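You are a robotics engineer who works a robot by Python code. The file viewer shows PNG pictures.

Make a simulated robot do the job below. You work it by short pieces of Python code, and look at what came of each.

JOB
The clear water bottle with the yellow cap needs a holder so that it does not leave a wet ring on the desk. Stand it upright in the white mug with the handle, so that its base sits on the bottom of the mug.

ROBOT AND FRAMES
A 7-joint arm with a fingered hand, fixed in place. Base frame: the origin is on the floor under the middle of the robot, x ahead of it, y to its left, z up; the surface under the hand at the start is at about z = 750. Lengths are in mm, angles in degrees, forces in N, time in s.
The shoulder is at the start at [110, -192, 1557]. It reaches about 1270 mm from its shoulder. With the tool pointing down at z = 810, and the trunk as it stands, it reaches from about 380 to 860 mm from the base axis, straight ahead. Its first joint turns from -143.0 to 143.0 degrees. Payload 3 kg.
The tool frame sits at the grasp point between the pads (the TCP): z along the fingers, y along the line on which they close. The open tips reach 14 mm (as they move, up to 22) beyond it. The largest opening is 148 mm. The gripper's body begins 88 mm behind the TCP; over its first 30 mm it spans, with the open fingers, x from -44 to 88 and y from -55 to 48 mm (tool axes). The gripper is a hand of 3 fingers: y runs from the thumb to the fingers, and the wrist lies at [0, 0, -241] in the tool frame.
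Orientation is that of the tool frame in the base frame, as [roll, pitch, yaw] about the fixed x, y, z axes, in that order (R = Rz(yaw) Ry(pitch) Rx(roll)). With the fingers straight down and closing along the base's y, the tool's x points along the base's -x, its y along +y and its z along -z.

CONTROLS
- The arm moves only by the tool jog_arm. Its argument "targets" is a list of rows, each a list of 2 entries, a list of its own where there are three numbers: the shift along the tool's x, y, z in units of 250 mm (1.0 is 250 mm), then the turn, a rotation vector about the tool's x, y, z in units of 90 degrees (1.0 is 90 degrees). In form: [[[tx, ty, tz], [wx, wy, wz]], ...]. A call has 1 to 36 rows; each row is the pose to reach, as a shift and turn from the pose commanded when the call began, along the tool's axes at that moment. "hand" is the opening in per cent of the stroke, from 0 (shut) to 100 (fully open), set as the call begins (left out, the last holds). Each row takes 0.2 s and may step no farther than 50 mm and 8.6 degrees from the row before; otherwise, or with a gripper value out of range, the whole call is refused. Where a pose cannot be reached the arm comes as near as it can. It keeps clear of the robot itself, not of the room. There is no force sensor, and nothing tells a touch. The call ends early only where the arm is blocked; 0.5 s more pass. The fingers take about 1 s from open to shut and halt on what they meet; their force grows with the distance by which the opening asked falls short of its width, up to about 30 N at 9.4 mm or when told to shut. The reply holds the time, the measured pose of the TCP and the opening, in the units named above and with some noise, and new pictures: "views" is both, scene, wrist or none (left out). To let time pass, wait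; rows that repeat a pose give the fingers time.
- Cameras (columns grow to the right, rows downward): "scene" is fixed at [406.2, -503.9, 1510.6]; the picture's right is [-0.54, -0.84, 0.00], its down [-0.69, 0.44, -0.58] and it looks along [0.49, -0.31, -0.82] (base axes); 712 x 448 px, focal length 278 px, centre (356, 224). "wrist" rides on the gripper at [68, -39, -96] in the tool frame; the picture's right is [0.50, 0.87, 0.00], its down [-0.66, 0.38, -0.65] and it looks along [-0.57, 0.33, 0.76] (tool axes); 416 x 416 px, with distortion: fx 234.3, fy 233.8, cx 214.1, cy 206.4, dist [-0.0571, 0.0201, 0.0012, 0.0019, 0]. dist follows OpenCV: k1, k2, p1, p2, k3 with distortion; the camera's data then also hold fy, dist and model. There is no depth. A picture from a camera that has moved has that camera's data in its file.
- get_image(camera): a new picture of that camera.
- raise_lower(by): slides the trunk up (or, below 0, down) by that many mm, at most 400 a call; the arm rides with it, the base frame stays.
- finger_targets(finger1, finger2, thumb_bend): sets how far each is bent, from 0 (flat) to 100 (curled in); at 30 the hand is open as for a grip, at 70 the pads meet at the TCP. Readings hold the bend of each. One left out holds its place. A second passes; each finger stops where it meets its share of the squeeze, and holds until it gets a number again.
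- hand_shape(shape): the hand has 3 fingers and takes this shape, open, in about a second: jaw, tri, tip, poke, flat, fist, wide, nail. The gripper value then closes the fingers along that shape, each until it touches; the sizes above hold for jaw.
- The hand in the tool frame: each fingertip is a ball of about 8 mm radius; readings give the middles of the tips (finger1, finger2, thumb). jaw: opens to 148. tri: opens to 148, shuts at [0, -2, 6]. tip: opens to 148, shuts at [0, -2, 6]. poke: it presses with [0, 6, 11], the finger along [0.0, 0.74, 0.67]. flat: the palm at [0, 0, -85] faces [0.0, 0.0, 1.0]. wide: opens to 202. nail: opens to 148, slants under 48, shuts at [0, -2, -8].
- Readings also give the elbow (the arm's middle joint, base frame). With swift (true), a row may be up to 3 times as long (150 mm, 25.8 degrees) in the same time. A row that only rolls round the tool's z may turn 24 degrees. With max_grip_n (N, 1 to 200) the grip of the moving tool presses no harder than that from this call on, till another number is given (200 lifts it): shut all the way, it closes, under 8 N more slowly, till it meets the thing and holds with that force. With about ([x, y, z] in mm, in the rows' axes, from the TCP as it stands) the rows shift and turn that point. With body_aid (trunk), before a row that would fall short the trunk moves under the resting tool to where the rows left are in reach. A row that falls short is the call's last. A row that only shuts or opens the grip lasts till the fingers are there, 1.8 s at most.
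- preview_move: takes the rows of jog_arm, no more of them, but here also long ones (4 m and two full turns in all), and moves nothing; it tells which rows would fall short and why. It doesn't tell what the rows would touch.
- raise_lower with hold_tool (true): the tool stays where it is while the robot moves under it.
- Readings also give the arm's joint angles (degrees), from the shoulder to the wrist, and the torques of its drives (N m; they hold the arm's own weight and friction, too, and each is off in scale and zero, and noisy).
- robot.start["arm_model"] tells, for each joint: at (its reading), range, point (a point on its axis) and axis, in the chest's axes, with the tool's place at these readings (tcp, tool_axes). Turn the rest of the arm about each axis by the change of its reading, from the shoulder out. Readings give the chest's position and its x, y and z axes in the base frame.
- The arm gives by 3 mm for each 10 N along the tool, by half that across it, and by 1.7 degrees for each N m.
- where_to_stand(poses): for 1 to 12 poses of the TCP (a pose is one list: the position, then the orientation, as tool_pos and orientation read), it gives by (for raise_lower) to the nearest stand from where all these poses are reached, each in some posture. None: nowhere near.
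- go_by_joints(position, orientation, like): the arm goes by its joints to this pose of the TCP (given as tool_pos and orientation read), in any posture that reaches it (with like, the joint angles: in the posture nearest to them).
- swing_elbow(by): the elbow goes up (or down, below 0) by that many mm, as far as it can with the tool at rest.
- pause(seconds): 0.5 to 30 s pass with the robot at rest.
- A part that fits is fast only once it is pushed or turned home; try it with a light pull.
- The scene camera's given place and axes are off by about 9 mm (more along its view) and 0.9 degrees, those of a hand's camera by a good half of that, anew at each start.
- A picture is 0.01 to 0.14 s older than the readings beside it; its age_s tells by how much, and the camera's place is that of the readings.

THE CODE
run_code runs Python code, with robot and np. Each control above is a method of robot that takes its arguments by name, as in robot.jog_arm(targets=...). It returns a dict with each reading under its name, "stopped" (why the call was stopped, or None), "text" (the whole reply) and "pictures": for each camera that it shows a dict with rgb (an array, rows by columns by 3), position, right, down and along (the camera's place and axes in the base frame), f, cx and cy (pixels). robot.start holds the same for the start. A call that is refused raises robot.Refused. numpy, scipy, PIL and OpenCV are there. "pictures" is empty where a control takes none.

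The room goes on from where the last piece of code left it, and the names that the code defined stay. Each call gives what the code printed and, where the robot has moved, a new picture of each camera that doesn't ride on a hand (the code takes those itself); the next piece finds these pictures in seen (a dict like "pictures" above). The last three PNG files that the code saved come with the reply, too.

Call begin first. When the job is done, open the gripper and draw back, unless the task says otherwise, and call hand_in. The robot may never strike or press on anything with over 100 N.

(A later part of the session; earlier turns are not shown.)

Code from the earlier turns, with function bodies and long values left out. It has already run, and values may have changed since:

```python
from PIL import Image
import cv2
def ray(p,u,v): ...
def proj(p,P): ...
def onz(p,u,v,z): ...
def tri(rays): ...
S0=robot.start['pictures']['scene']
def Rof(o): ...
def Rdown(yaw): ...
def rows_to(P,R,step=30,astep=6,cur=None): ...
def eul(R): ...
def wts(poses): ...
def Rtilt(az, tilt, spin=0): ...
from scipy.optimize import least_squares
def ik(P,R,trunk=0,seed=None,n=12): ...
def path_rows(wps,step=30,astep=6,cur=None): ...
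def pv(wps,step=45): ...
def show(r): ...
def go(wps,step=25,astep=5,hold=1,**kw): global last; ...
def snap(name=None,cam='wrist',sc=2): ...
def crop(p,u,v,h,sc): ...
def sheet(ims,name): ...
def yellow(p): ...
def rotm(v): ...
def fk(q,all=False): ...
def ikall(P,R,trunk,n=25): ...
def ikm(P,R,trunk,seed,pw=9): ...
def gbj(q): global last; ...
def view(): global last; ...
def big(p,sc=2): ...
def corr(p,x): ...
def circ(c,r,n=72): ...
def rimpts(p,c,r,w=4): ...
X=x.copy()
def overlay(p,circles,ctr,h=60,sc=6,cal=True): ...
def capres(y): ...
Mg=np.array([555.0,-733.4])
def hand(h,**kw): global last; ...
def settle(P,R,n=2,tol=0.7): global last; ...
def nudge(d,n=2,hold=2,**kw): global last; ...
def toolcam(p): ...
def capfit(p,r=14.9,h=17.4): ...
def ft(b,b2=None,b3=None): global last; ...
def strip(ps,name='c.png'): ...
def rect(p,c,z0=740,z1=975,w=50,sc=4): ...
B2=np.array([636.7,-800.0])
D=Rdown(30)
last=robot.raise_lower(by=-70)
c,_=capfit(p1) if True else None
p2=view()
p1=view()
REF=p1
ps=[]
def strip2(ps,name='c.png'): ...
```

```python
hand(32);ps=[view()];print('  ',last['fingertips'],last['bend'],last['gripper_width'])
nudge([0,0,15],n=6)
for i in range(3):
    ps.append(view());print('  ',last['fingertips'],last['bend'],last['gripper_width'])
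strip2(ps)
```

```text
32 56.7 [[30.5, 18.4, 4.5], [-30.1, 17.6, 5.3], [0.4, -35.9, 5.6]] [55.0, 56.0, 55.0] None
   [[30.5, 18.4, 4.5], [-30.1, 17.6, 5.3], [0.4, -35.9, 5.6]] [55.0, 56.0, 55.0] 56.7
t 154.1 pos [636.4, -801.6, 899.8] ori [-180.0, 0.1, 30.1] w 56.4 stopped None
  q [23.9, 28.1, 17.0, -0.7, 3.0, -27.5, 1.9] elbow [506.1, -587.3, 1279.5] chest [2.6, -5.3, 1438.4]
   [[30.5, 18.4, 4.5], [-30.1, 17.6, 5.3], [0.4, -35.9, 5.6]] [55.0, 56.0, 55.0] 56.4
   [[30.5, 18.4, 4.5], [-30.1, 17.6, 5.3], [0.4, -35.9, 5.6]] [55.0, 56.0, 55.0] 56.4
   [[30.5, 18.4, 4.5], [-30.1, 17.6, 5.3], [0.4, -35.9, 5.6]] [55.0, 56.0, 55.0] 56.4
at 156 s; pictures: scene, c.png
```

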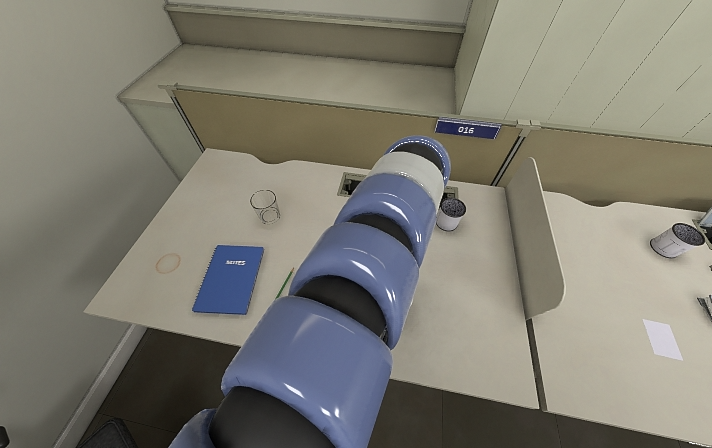

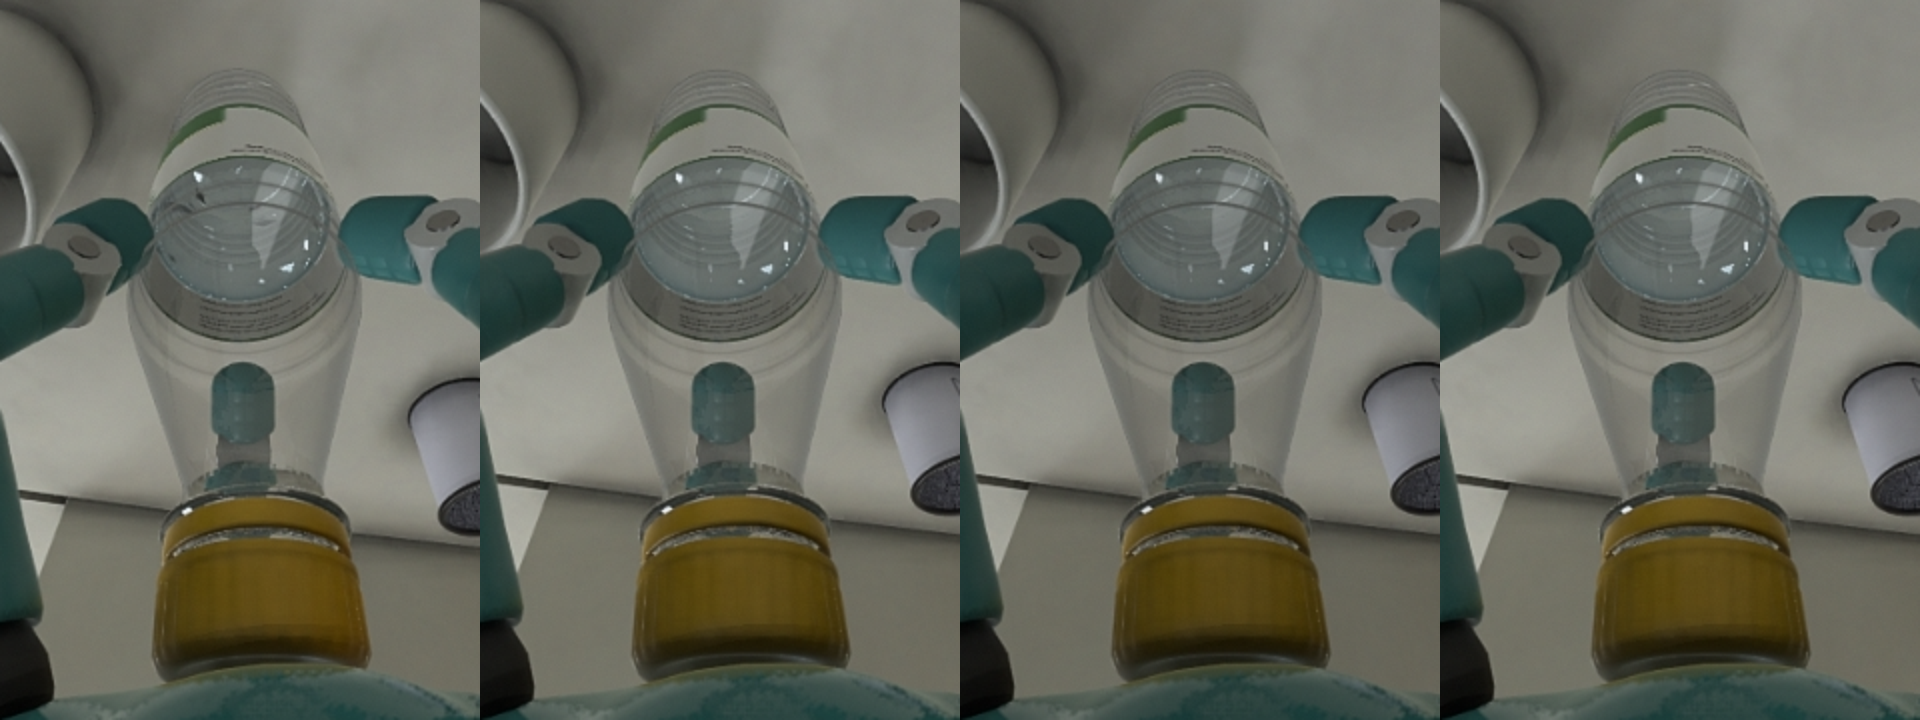

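```python
HELD=ps[-1]
for i in range(2):
    last=robot.raise_lower(by=52);show(last)
p=view();print(last['fingertips'],last['gripper_width'])
T=np.array([555.9,-734.2])
pv([([*T,1004],D)],step=12)
pv([([*T,1004],D),([*T,888],D)],step=12)
big(p,2).save('c.png')
```

```text
t 157.0 pos [635.3, -800.5, 951.6] ori [-180.0, 0.1, 30.1] w 56.5 stopped None
  q [24.0, 28.0, 17.0, -0.6, 3.2, -27.4, 1.8] elbow [502.7, -586.3, 1329.3] chest [2.2, -5.4, 1491.9]
t 158.2 pos [635.0, -801.3, 1001.0] ori [-180.0, 0.2, 30.1] w 56.5 stopped None
  q [24.4, 28.0, 16.7, -0.7, 3.1, -27.4, 2.0] elbow [505.7, -588.1, 1384.4] chest [2.2, -5.3, 1547.0]
[[30.5, 18.4, 4.5], [-30.1, 17.6, 5.3], [0.4, -35.9, 5.6]] 56.5
9 every row is in reach
19 every row is in reach
at 159 s; pictures: scene, c.png
```

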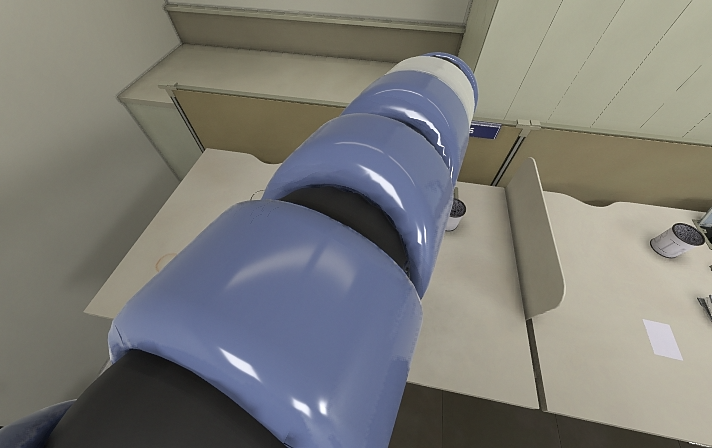

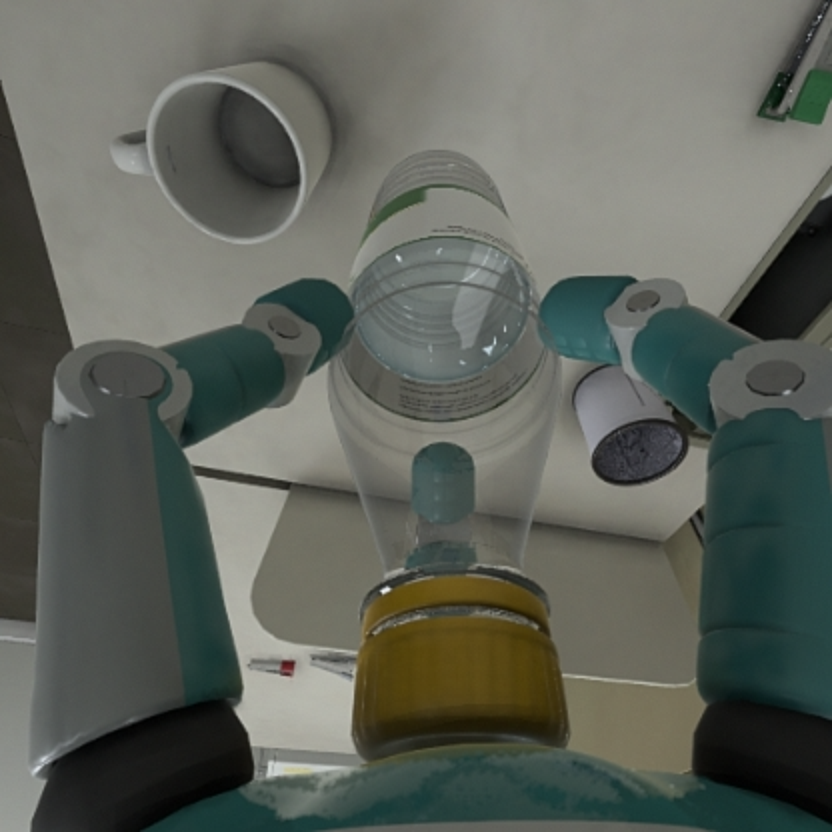

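```python
def mugfit(p,c=None,w=4):
    q=corr(p,X);c=np.array([*Mg,843.3]) if c is None else c
    rp=rimpts(q,c,38.1,w);P=np.array([onz(q,u,v,843.3)[:2] for u,v in rp])
    ss=least_squares(lambda y:np.linalg.norm(P-y,axis=1)-38.1,c[:2],loss='cauchy',f_scale=0.5);return ss.x,len(rp),np.median(np.abs(ss.fun))
print(mugfit(p))
go([([*T,1004],D)],step=6,hold=3)
p=view();print(mugfit(p));show(last)
big(p,2).save('c.png')
```

```text
(array([ 553.6, -733.9]), 72, np.float64(0.2440258347733426))
t 163.4 pos [555.4, -733.9, 1003.7] ori [-179.9, 0.1, 29.8] w 56.7 stopped None
  q [1.3, 35.7, 36.8, -8.7, -18.9, -20.4, -4.6] elbow [463.7, -540.8, 1456.2] chest [3.0, -3.3, 1542.4]
(array([ 554.8, -732.6]), 48, np.float64(0.27585112493958164))
t 164.0 pos [555.5, -733.9, 1003.7] ori [-179.9, 0.1, 29.8] w 56.7 stopped None
  q [1.3, 35.7, 36.8, -8.7, -18.9, -20.4, -4.6] elbow [463.7, -540.8, 1456.2] chest [3.0, -3.3, 1542.4]
at 164 s; pictures: scene, c.png
```

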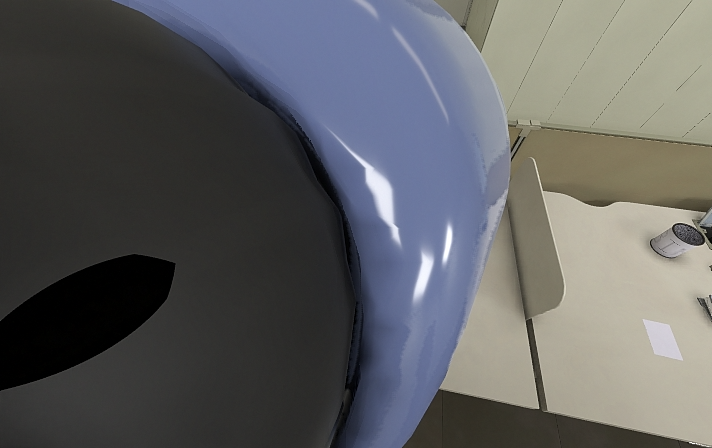

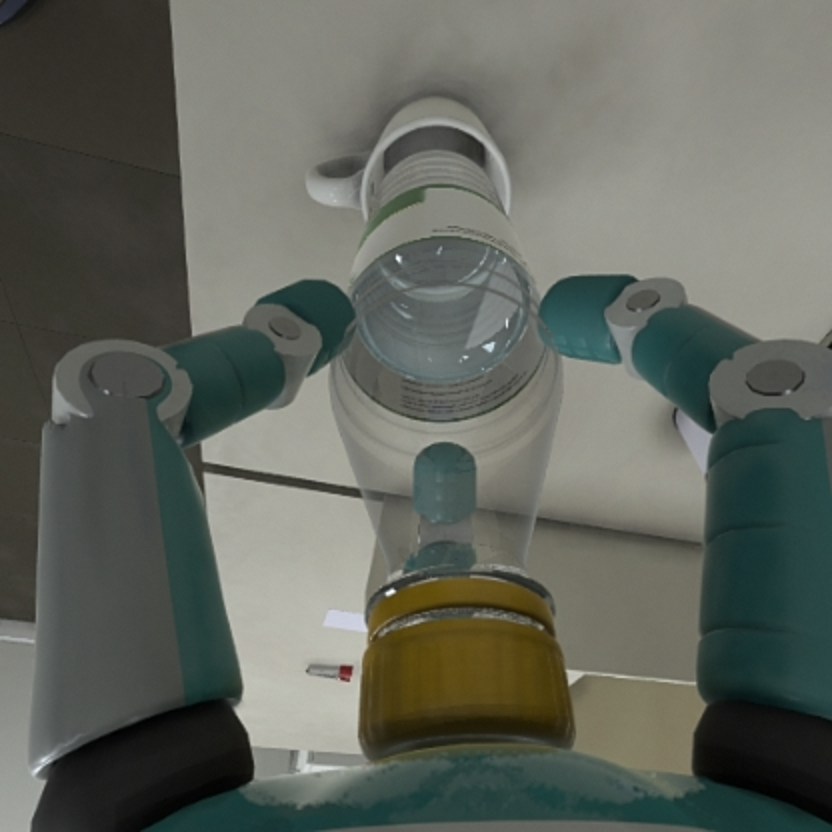

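```python
def strip3(ps,name='c.png'): sheet([Image.fromarray(p['rgb']).crop((130,20,310,200)).resize((630,630),Image.BICUBIC) for p in ps],name)
ps=[p]
last=robot.raise_lower(by=-20);p=view();show(last);print(mugfit(p));ps.append(p)
strip3(ps)
```

```text
t 165.5 pos [553.7, -733.6, 983.9] ori [-180.0, 0.0, 29.8] w 56.7 stopped None
  q [2.0, 35.8, 36.5, -9.0, -19.2, -20.1, -4.2] elbow [462.6, -543.6, 1435.5] chest [3.0, -2.9, 1526.3]
(array([ 554.2, -733.4]), 49, np.float64(0.15529525712146608))
at 165 s; pictures: scene, c.png
```

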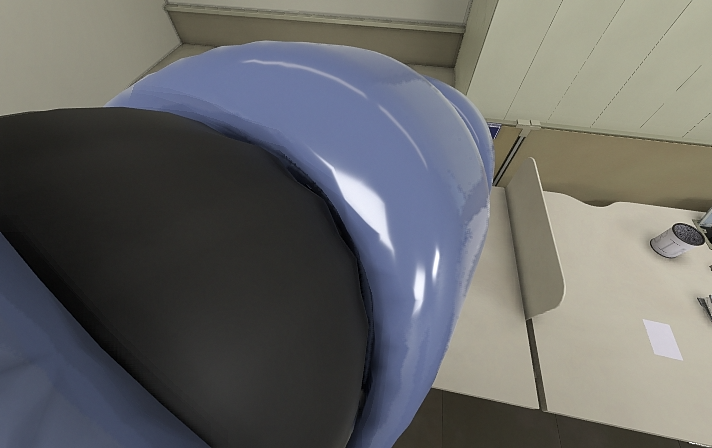

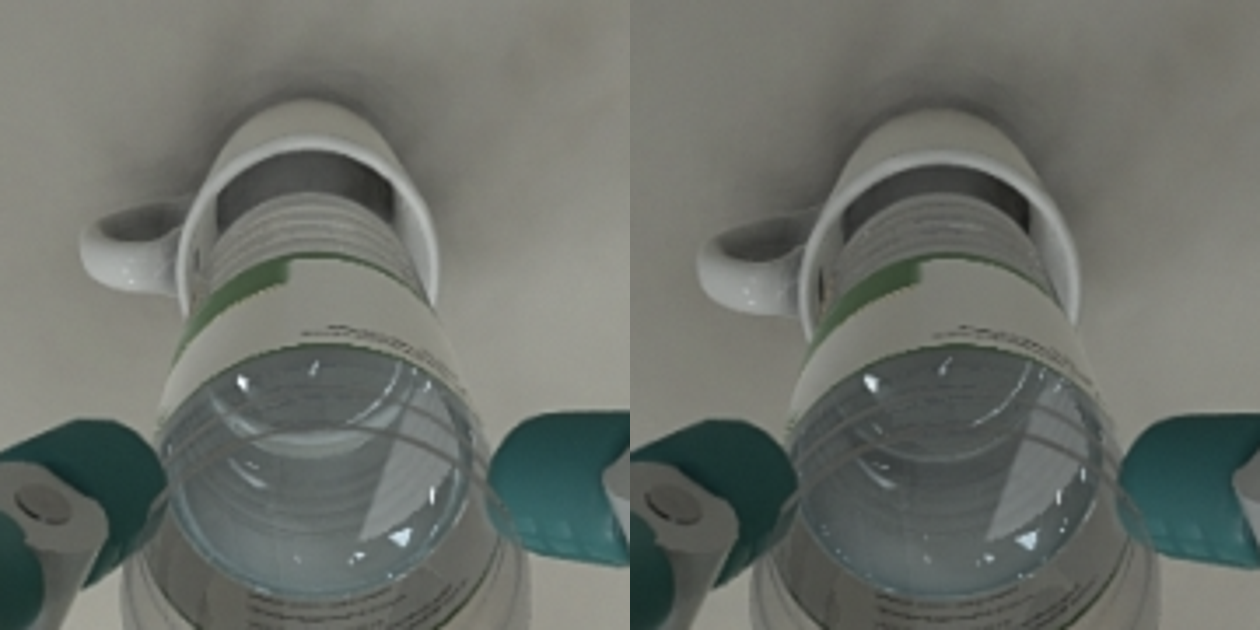

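```python
ps=[]
nudge([0.8,-0.3,-22],n=8);p=view();print(mugfit(p),last['fingertips']);ps.append(p)
m=mugfit(p)[0];e=m-(np.array(last['tool_pos'][:2])+[-0.9,0.8]);print('err',e)
if np.linalg.norm(e)<3.5 and np.linalg.norm(m-Mg)<3:
    last=robot.raise_lower(by=-25);p=view();show(last);print(mugfit(p));ps.append(p)
strip3(ps)
```

```text
t 167.5 pos [556.0, -733.6, 961.0] ori [-180.0, 0.0, 29.8] w 56.5 stopped None
  q [4.7, 34.9, 34.5, -9.6, -16.2, -19.3, -4.0] elbow [464.5, -548.8, 1419.9] chest [3.1, -2.9, 1526.2]
(array([ 553.9, -732.6]), 50, np.float64(0.2506566332594531)) [[31.2, 18.1, 6.0], [-30.2, 19.1, 5.1], [0.3, -35.8, 4.4]]
err [-1.1  0.2]
t 169.9 pos [554.8, -734.0, 937.2] ori [-179.9, 0.1, 29.9] w 56.5 stopped None
  q [4.9, 34.7, 34.3, -9.6, -15.6, -19.2, -4.1] elbow [469.8, -549.0, 1397.7] chest [3.3, -4.8, 1502.7]
(array([ 555.4, -731.8]), 33, np.float64(0.22228051686882822))
at 170 s; pictures: scene, c.png
```

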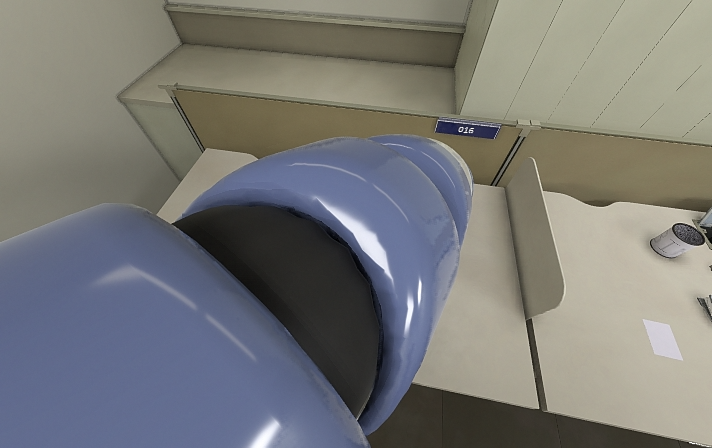

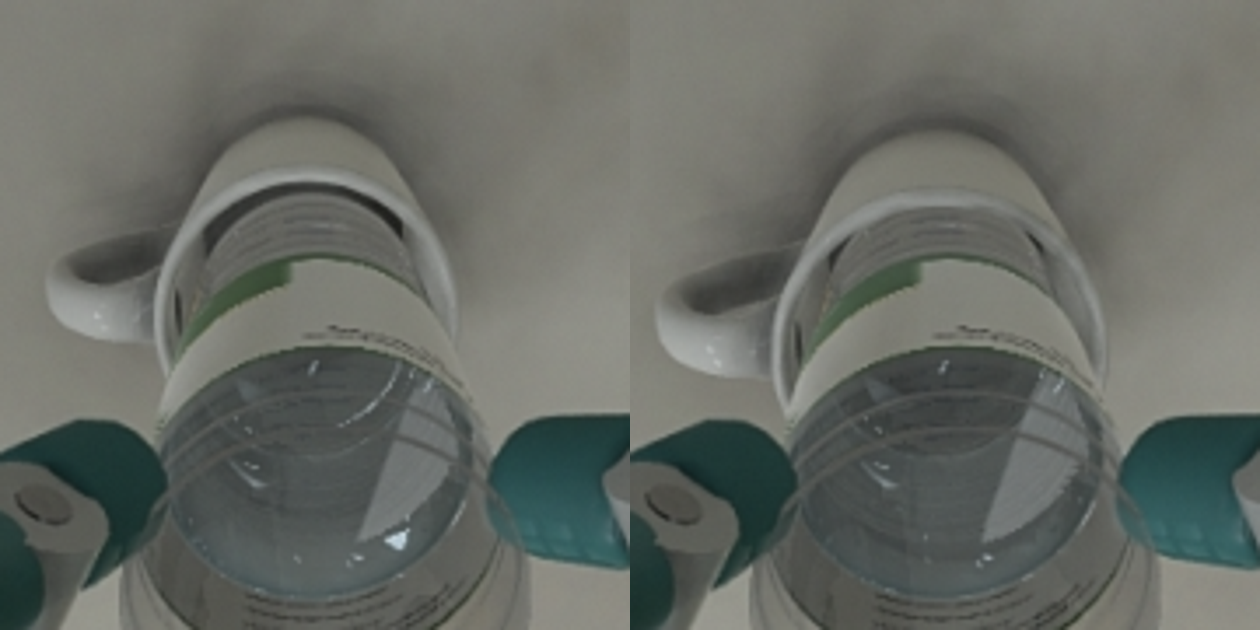

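```python
def shift(pa,pb,box):
    u0,v0,u1,v1=box
    a=cv2.cvtColor(pa['rgb'],cv2.COLOR_RGB2GRAY).astype(np.float32)[v0:v1,u0:u1];b=cv2.cvtColor(pb['rgb'],cv2.COLOR_RGB2GRAY).astype(np.float32)[v0:v1,u0:u1]
    W=np.eye(2,3,dtype=np.float32)
    try: cv2.findTransformECC(a,b,W,cv2.MOTION_TRANSLATION,(3,100,1e-5),None,3)
    except Exception as e: return None
    return W[:,2].round(2).tolist()
nudge([0.5,1.0,-35],n=10);A=view();print(mugfit(A),last['joint torques'])
ps=[A]
for i in range(6):
    nudge([0,0,-2.5],n=2);p=view();s1=shift(A,p,(180,280,285,330));s2=shift(A,p,(195,108,250,130))
    print('   cap',s1,'label',s2,'mug',mugfit(p)[0],last['joint torques'],last['fingertips']);ps.append(p)
    if s1 is None or abs(s1[1])>1.2 or last['tool_pos'][2]<888: break
strip2([ps[0],ps[-2],ps[-1]])
```

```text
t 172.3 pos [556.9, -733.2, 900.1] ori [-179.9, 0.1, 29.9] w 56.5 stopped None
  q [8.7, 33.2, 31.1, -10.2, -10.6, -18.0, -4.1] elbow [474.4, -557.6, 1372.3] chest [3.3, -4.8, 1502.7]
(array([ 554.6, -732.5]), 36, np.float64(0.21940461644318532)) [-0.77, 20.97, -3.42, 6.26, -0.07, 0.17, 0.06]
t 173.8 pos [556.9, -733.7, 899.0] ori [-179.8, 0.1, 29.7] w 56.5 stopped None
  q [8.8, 33.1, 31.0, -10.3, -10.3, -17.9, -4.0] elbow [475.1, -553.8, 1368.9] chest [3.3, -4.8, 1502.7]
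   cap [-0.8999999761581421, -0.10999999940395355] label [-0.41999998688697815, 0.5600000023841858] mug [ 555.  -731.3] [-0.66, 21.25, -3.03, 7.18, -0.11, 0.27, 0.02] [[29.3, 18.3, 6.7], [-30.2, 19.1, 5.1], [0.3, -35.8, 4.4]]
t 175.3 pos [557.2, -732.5, 895.7] ori [-179.9, 0.0, 29.7] w 56.5 stopped None
  q [9.1, 33.0, 30.8, -10.3, -10.0, -17.8, -4.1] elbow [475.8, -557.6, 1365.9] chest [3.3, -4.8, 1502.7]
   cap [-0.75, 0.15000000596046448] label [-1.2699999809265137, 0.5199999809265137] mug [ 555.4 -732.4] [-0.74, 20.95, -3.39, 6.24, -0.1, 0.2, -0.02] [[29.3, 18.3, 6.7], [-30.2, 19.1, 5.1], [0.3, -35.8, 4.4]]
t 176.9 pos [557.0, -731.9, 893.9] ori [-179.9, 0.1, 29.7] w 56.5 stopped None
  q [9.2, 33.0, 30.7, -10.3, -9.8, -17.7, -4.1] elbow [474.2, -560.6, 1366.2] chest [3.3, -4.8, 1502.7]
   cap [-0.41999998688697815, -0.5199999809265137] label [-1.3600000143051147, 0.30000001192092896] mug [ 554.  -732.6] [-0.87, 21.21, -2.64, 6.42, -0.05, 0.15, 0.04] [[31.5, 17.9, 6.2], [-30.2, 19.1, 5.1], [0.3, -35.8, 4.4]]
t 178.4 pos [556.3, -730.2, 892.6] ori [-179.9, 0.0, 29.7] w 56.5 stopped None
  q [9.4, 32.8, 30.4, -10.4, -9.4, -17.7, -4.1] elbow [474.4, -559.6, 1363.5] chest [3.3, -4.7, 1502.8]
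   cap [-0.5299999713897705, -0.6600000262260437] label [-1.5, 0.6899999976158142] mug [ 555.3 -732.2] [-0.7, 20.13, -3.02, 5.35, 0.02, 0.21, -0.02] [[31.5, 17.9, 6.2], [-30.2, 19.1, 5.1], [0.3, -35.8, 4.4]]
t 179.9 pos [555.9, -733.0, 891.4] ori [-179.9, -0.1, 29.7] w 57.1 stopped None
  q [9.9, 32.7, 30.0, -10.3, -8.8, -17.7, -4.2] elbow [475.9, -558.8, 1366.1] chest [1.0, -3.3, 1503.8]
   cap [-2.140000104904175, 1.309999942779541] label [-1.5499999523162842, 0.8100000023841858] mug [ 555.8 -733. ] [-0.19, 9.16, -1.82, -1.29, -0.09, 0.84, 0.04] [[30.1, 18.8, 4.7], [-30.2, 19.1, 5.1], [0.3, -35.8, 4.4]]
at 181 s; pictures: scene, c.png
```

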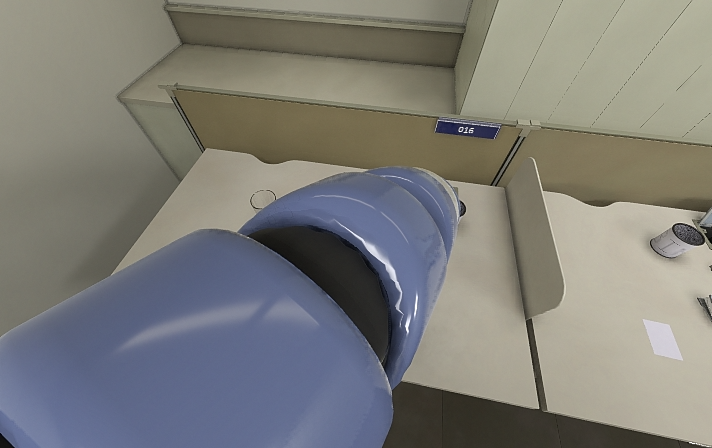

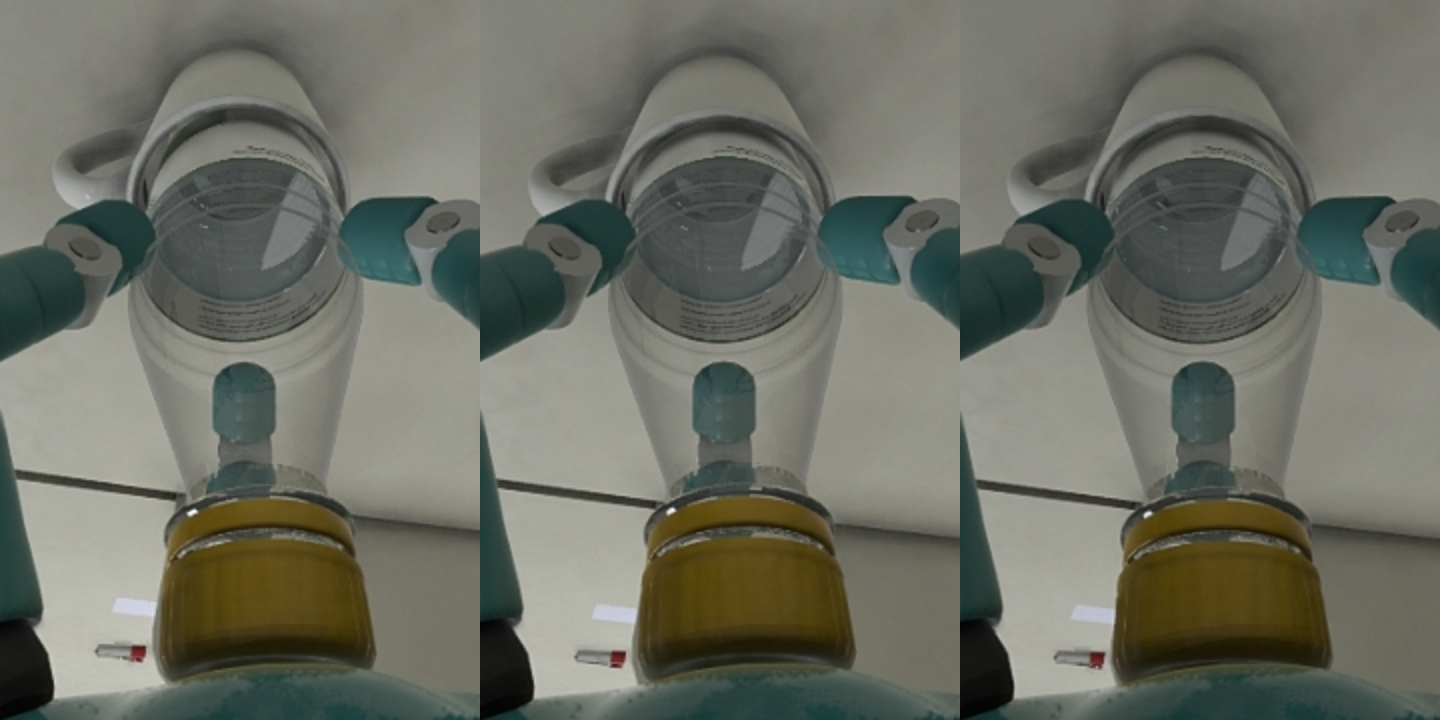

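```python
hand(41);hand(48);p1=view();hand(70);p2=view();show(last)
nudge([0,0,45],n=9);p3=view()
strip2([p1,p2,p3])
```

```text
41 61.4 [[33.8, 19.0, 6.0], [-32.2, 19.0, 4.3], [0.3, -38.1, 5.7]] [54.0, 55.0, 53.0] None
48 70.4 [[38.0, 21.1, 5.6], [-37.2, 22.5, 6.3], [0.5, -43.0, 5.5]] [51.0, 51.0, 51.0] None
70 101.0 [[52.2, 30.1, 6.2], [-51.0, 30.2, 6.0], [-0.2, -58.8, 5.8]] [42.0, 42.0, 43.0] None
t 185.1 pos [555.2, -732.9, 887.3] ori [-179.9, 0.0, 29.7] w 101.0 stopped None
  q [10.1, 32.6, 29.9, -10.3, -8.6, -17.6, -4.3] elbow [474.4, -562.7, 1361.0] chest [2.3, -2.7, 1502.9]
t 187.7 pos [557.1, -732.2, 933.6] ori [-179.9, 0.0, 29.7] w 101.3 stopped None
  q [4.6, 34.6, 34.3, -9.7, -15.4, -19.1, -4.0] elbow [470.2, -551.3, 1394.0] chest [2.3, -2.6, 1502.9]
at 188 s; pictures: scene, c.png
```

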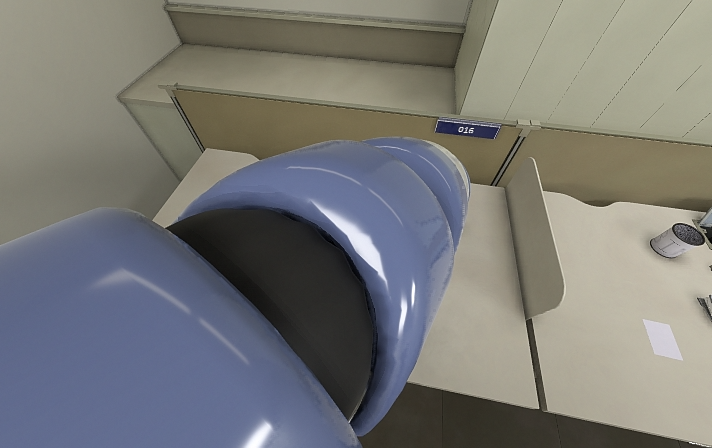

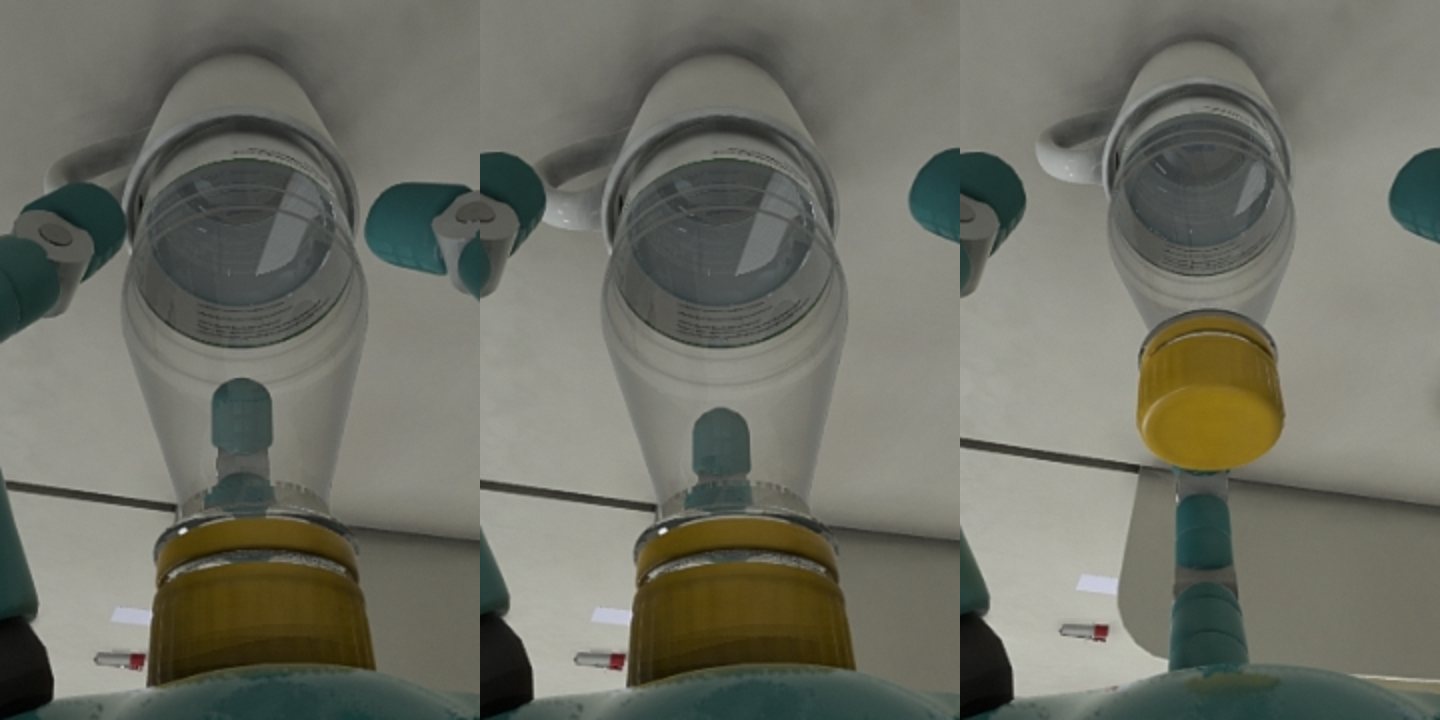

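```python
hand(100,max_grip_n=200)
last=robot.swing_elbow(by=-100);show(last)
pv([([557,-732,1010],D)],step=12)
```

```text
100 147.8 [[71.2, 40.6, 6.0], [-71.4, 40.8, 5.3], [0.2, -82.7, 6.4]] [30.0, 30.0, 30.0] None
t 190.7 pos [556.8, -732.0, 933.8] ori [-179.8, -0.1, 29.7] w 147.8 stopped None
  q [-1.8, 32.3, 36.5, -6.6, -7.2, -21.9, -8.0] elbow [473.2, -527.1, 1367.5] chest [1.9, -4.2, 1497.5]
7 would fall short: row 5, 6, 7 (row 5: joint 2, 3 at its end (1 is at the shoulder); short by 10.0 mm and 0.0 degrees; another posture of the arm reaches the last pose; with body_aid the robot looks for a place from which the rows are in reach)
at 191 s; pictures: scene
```

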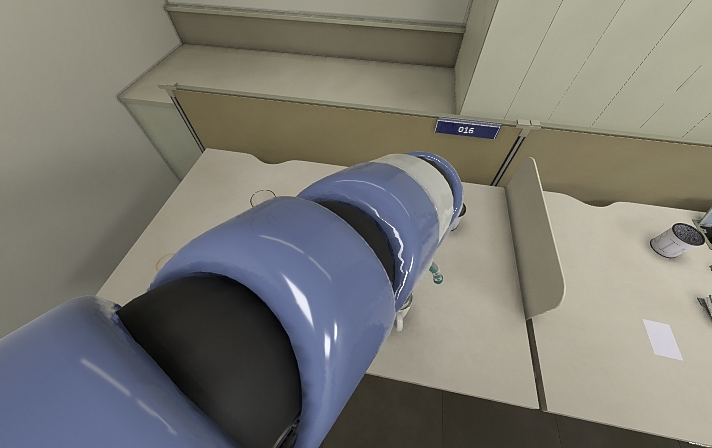

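```python
last=robot.raise_lower(by=72);show(last)
p=view();c,_=capfit(p);print('cap top',Rof(p['ori']).apply(c)+p['tp'])
pv([([590,-770,1020],D),([560,-860,1020],D),([480,-900,1020],D)],step=20)
pv([([590,-770,1020],D),([500,-870,1030],Rtilt(-60,10,90))],step=20)
big(p,2).save('c.png')
```

```text
t 192.4 pos [556.7, -731.6, 1005.4] ori [-179.8, 0.0, 29.7] w 147.8 stopped None
  q [-1.9, 32.0, 36.5, -6.5, -6.3, -22.0, -8.1] elbow [474.5, -526.2, 1438.5] chest [2.5, -4.2, 1570.7]
cap top [ 554.8 -733.1  969.5]
13 every row is in reach
10 every row is in reach
at 193 s; pictures: scene, c.png
```

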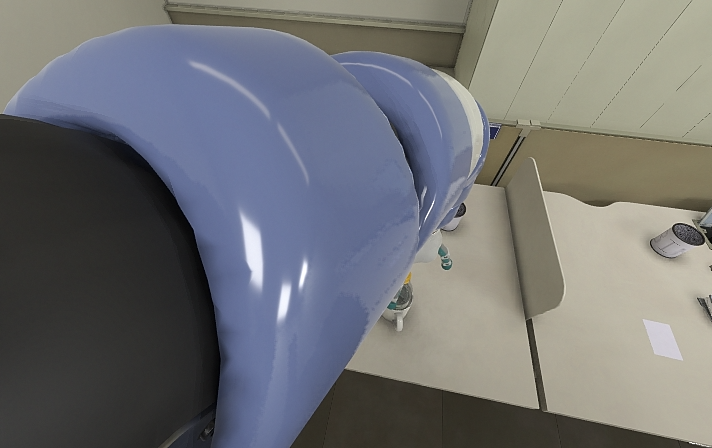

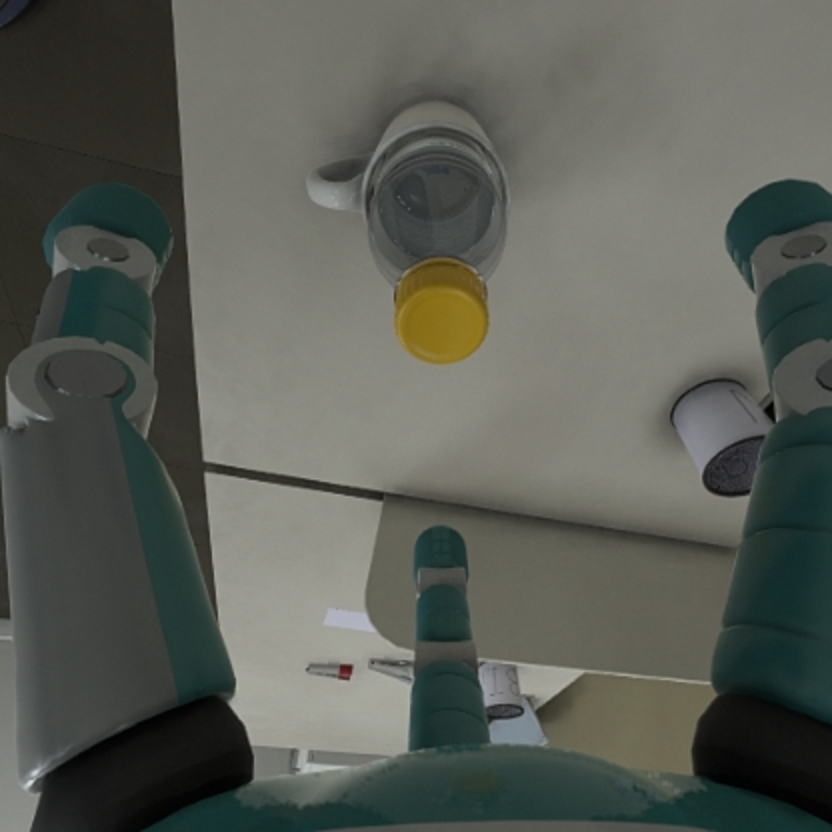

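```python
go([([590,-770,1025],D),([570,-840,1030],D)],step=12)
wp=[([505,-880,1030],Rdown(-95))];pv(wp,step=12)
go(wp,step=12,astep=7)
robot.pause(seconds=2);p=view();c,_=capfit(p) ;print('cap',onz(corr(p,X),*yellow(p)[0],961.5),'mug',mugfit(p))
big(p,2).rotate(180).save('c.png')
sc=snap(cam='scene')
sheet([Image.fromarray(q['rgb']).crop((140,160,540,380)).resize((1000,550),Image.BICUBIC) for q in (S0,sc)],'a.png')
```

```text
t 195.9 pos [570.5, -839.1, 1029.8] ori [180.0, 0.0, 30.3] w 147.8 stopped None
  q [24.2, 27.9, 20.4, -0.5, 4.3, -27.6, -5.6] elbow [463.4, -608.5, 1408.9] chest [2.4, -4.7, 1570.7]
16 every row is in reach
t 200.2 pos [505.8, -881.1, 1031.2] ori [-179.7, 0.0, -95.3] w 147.8 stopped None
  q [29.5, 28.5, 20.8, -1.4, 3.5, -26.9, 113.9] elbow [425.1, -643.2, 1415.1] chest [2.0, -4.6, 1571.4]
cap [ 556.1 -732.   961.5] mug (array([ 554.9, -733.7]), 41, np.float64(0.3348643373240776))
at 203 s; pictures: scene, c.png, a.png
```

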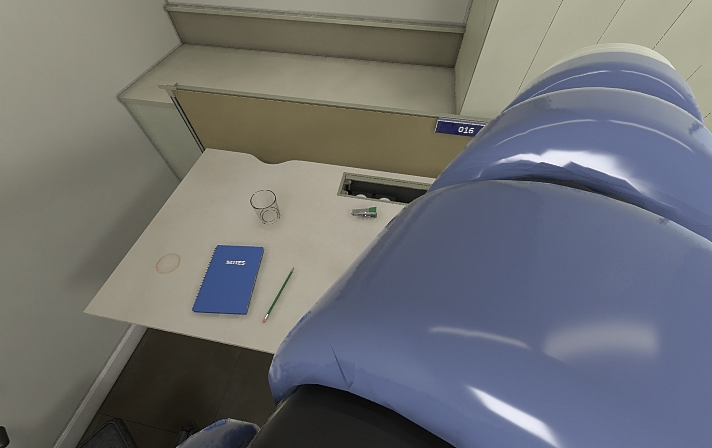

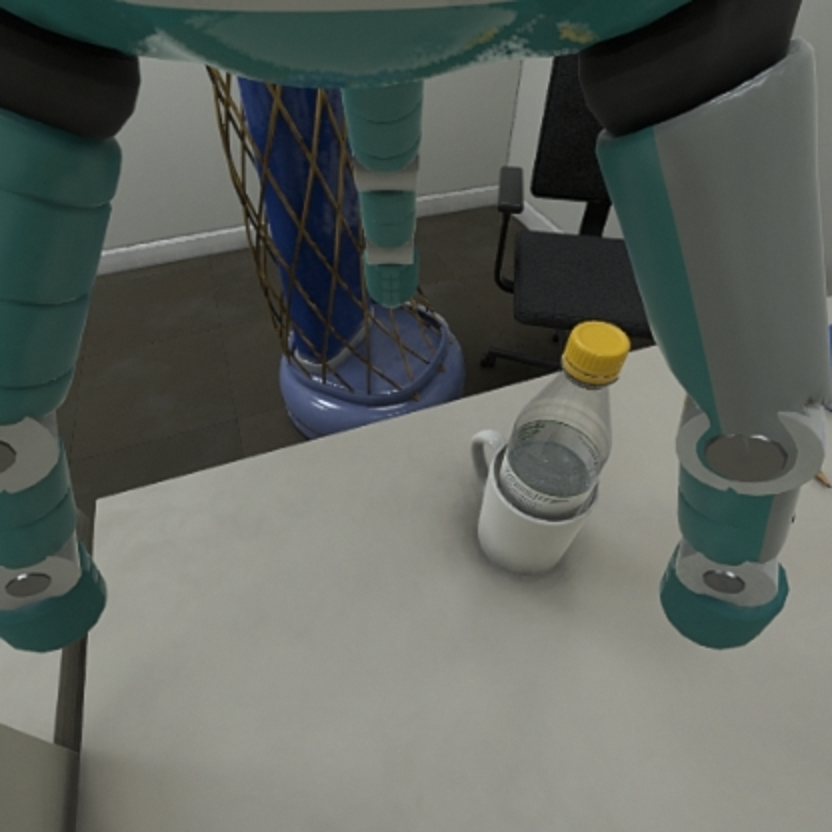

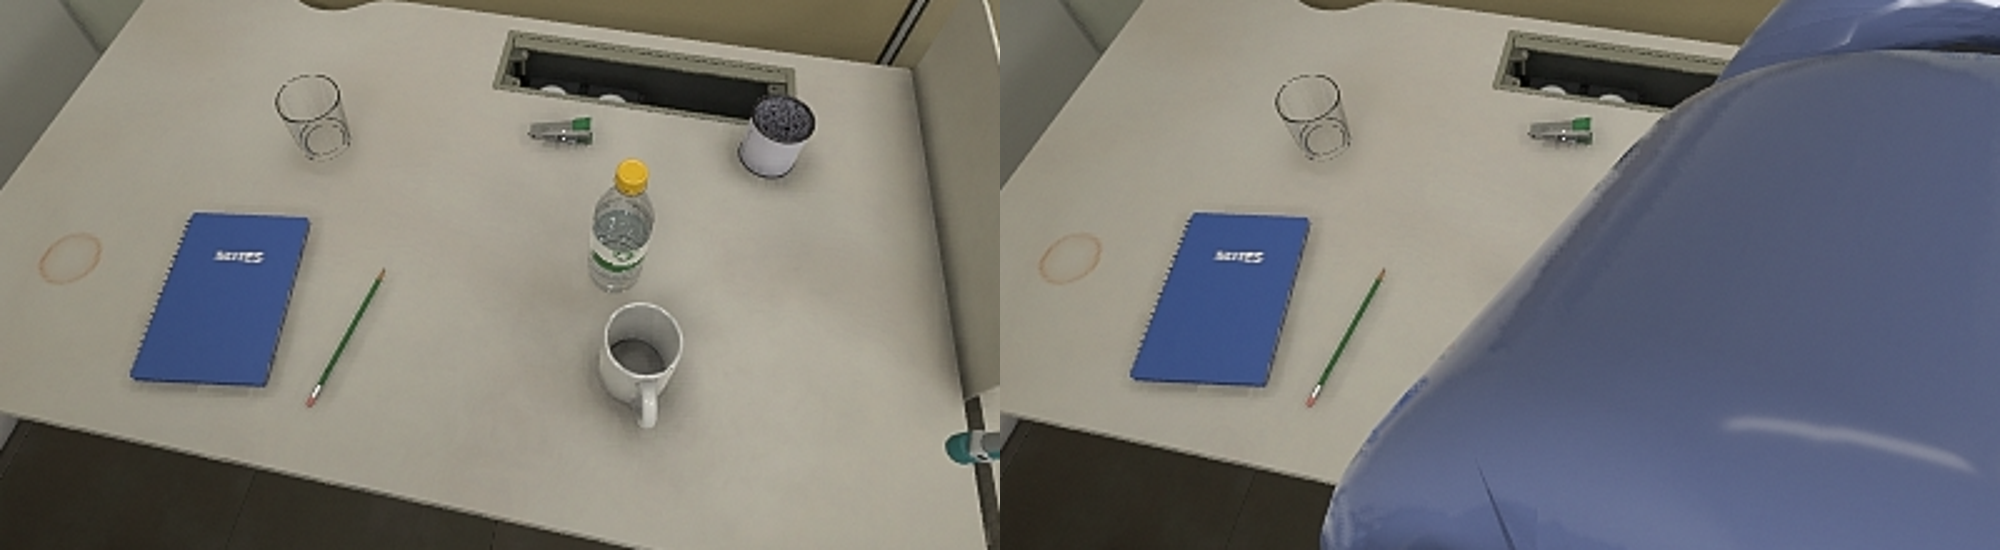

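Request:
hand_in()

```text
Handed in.
```

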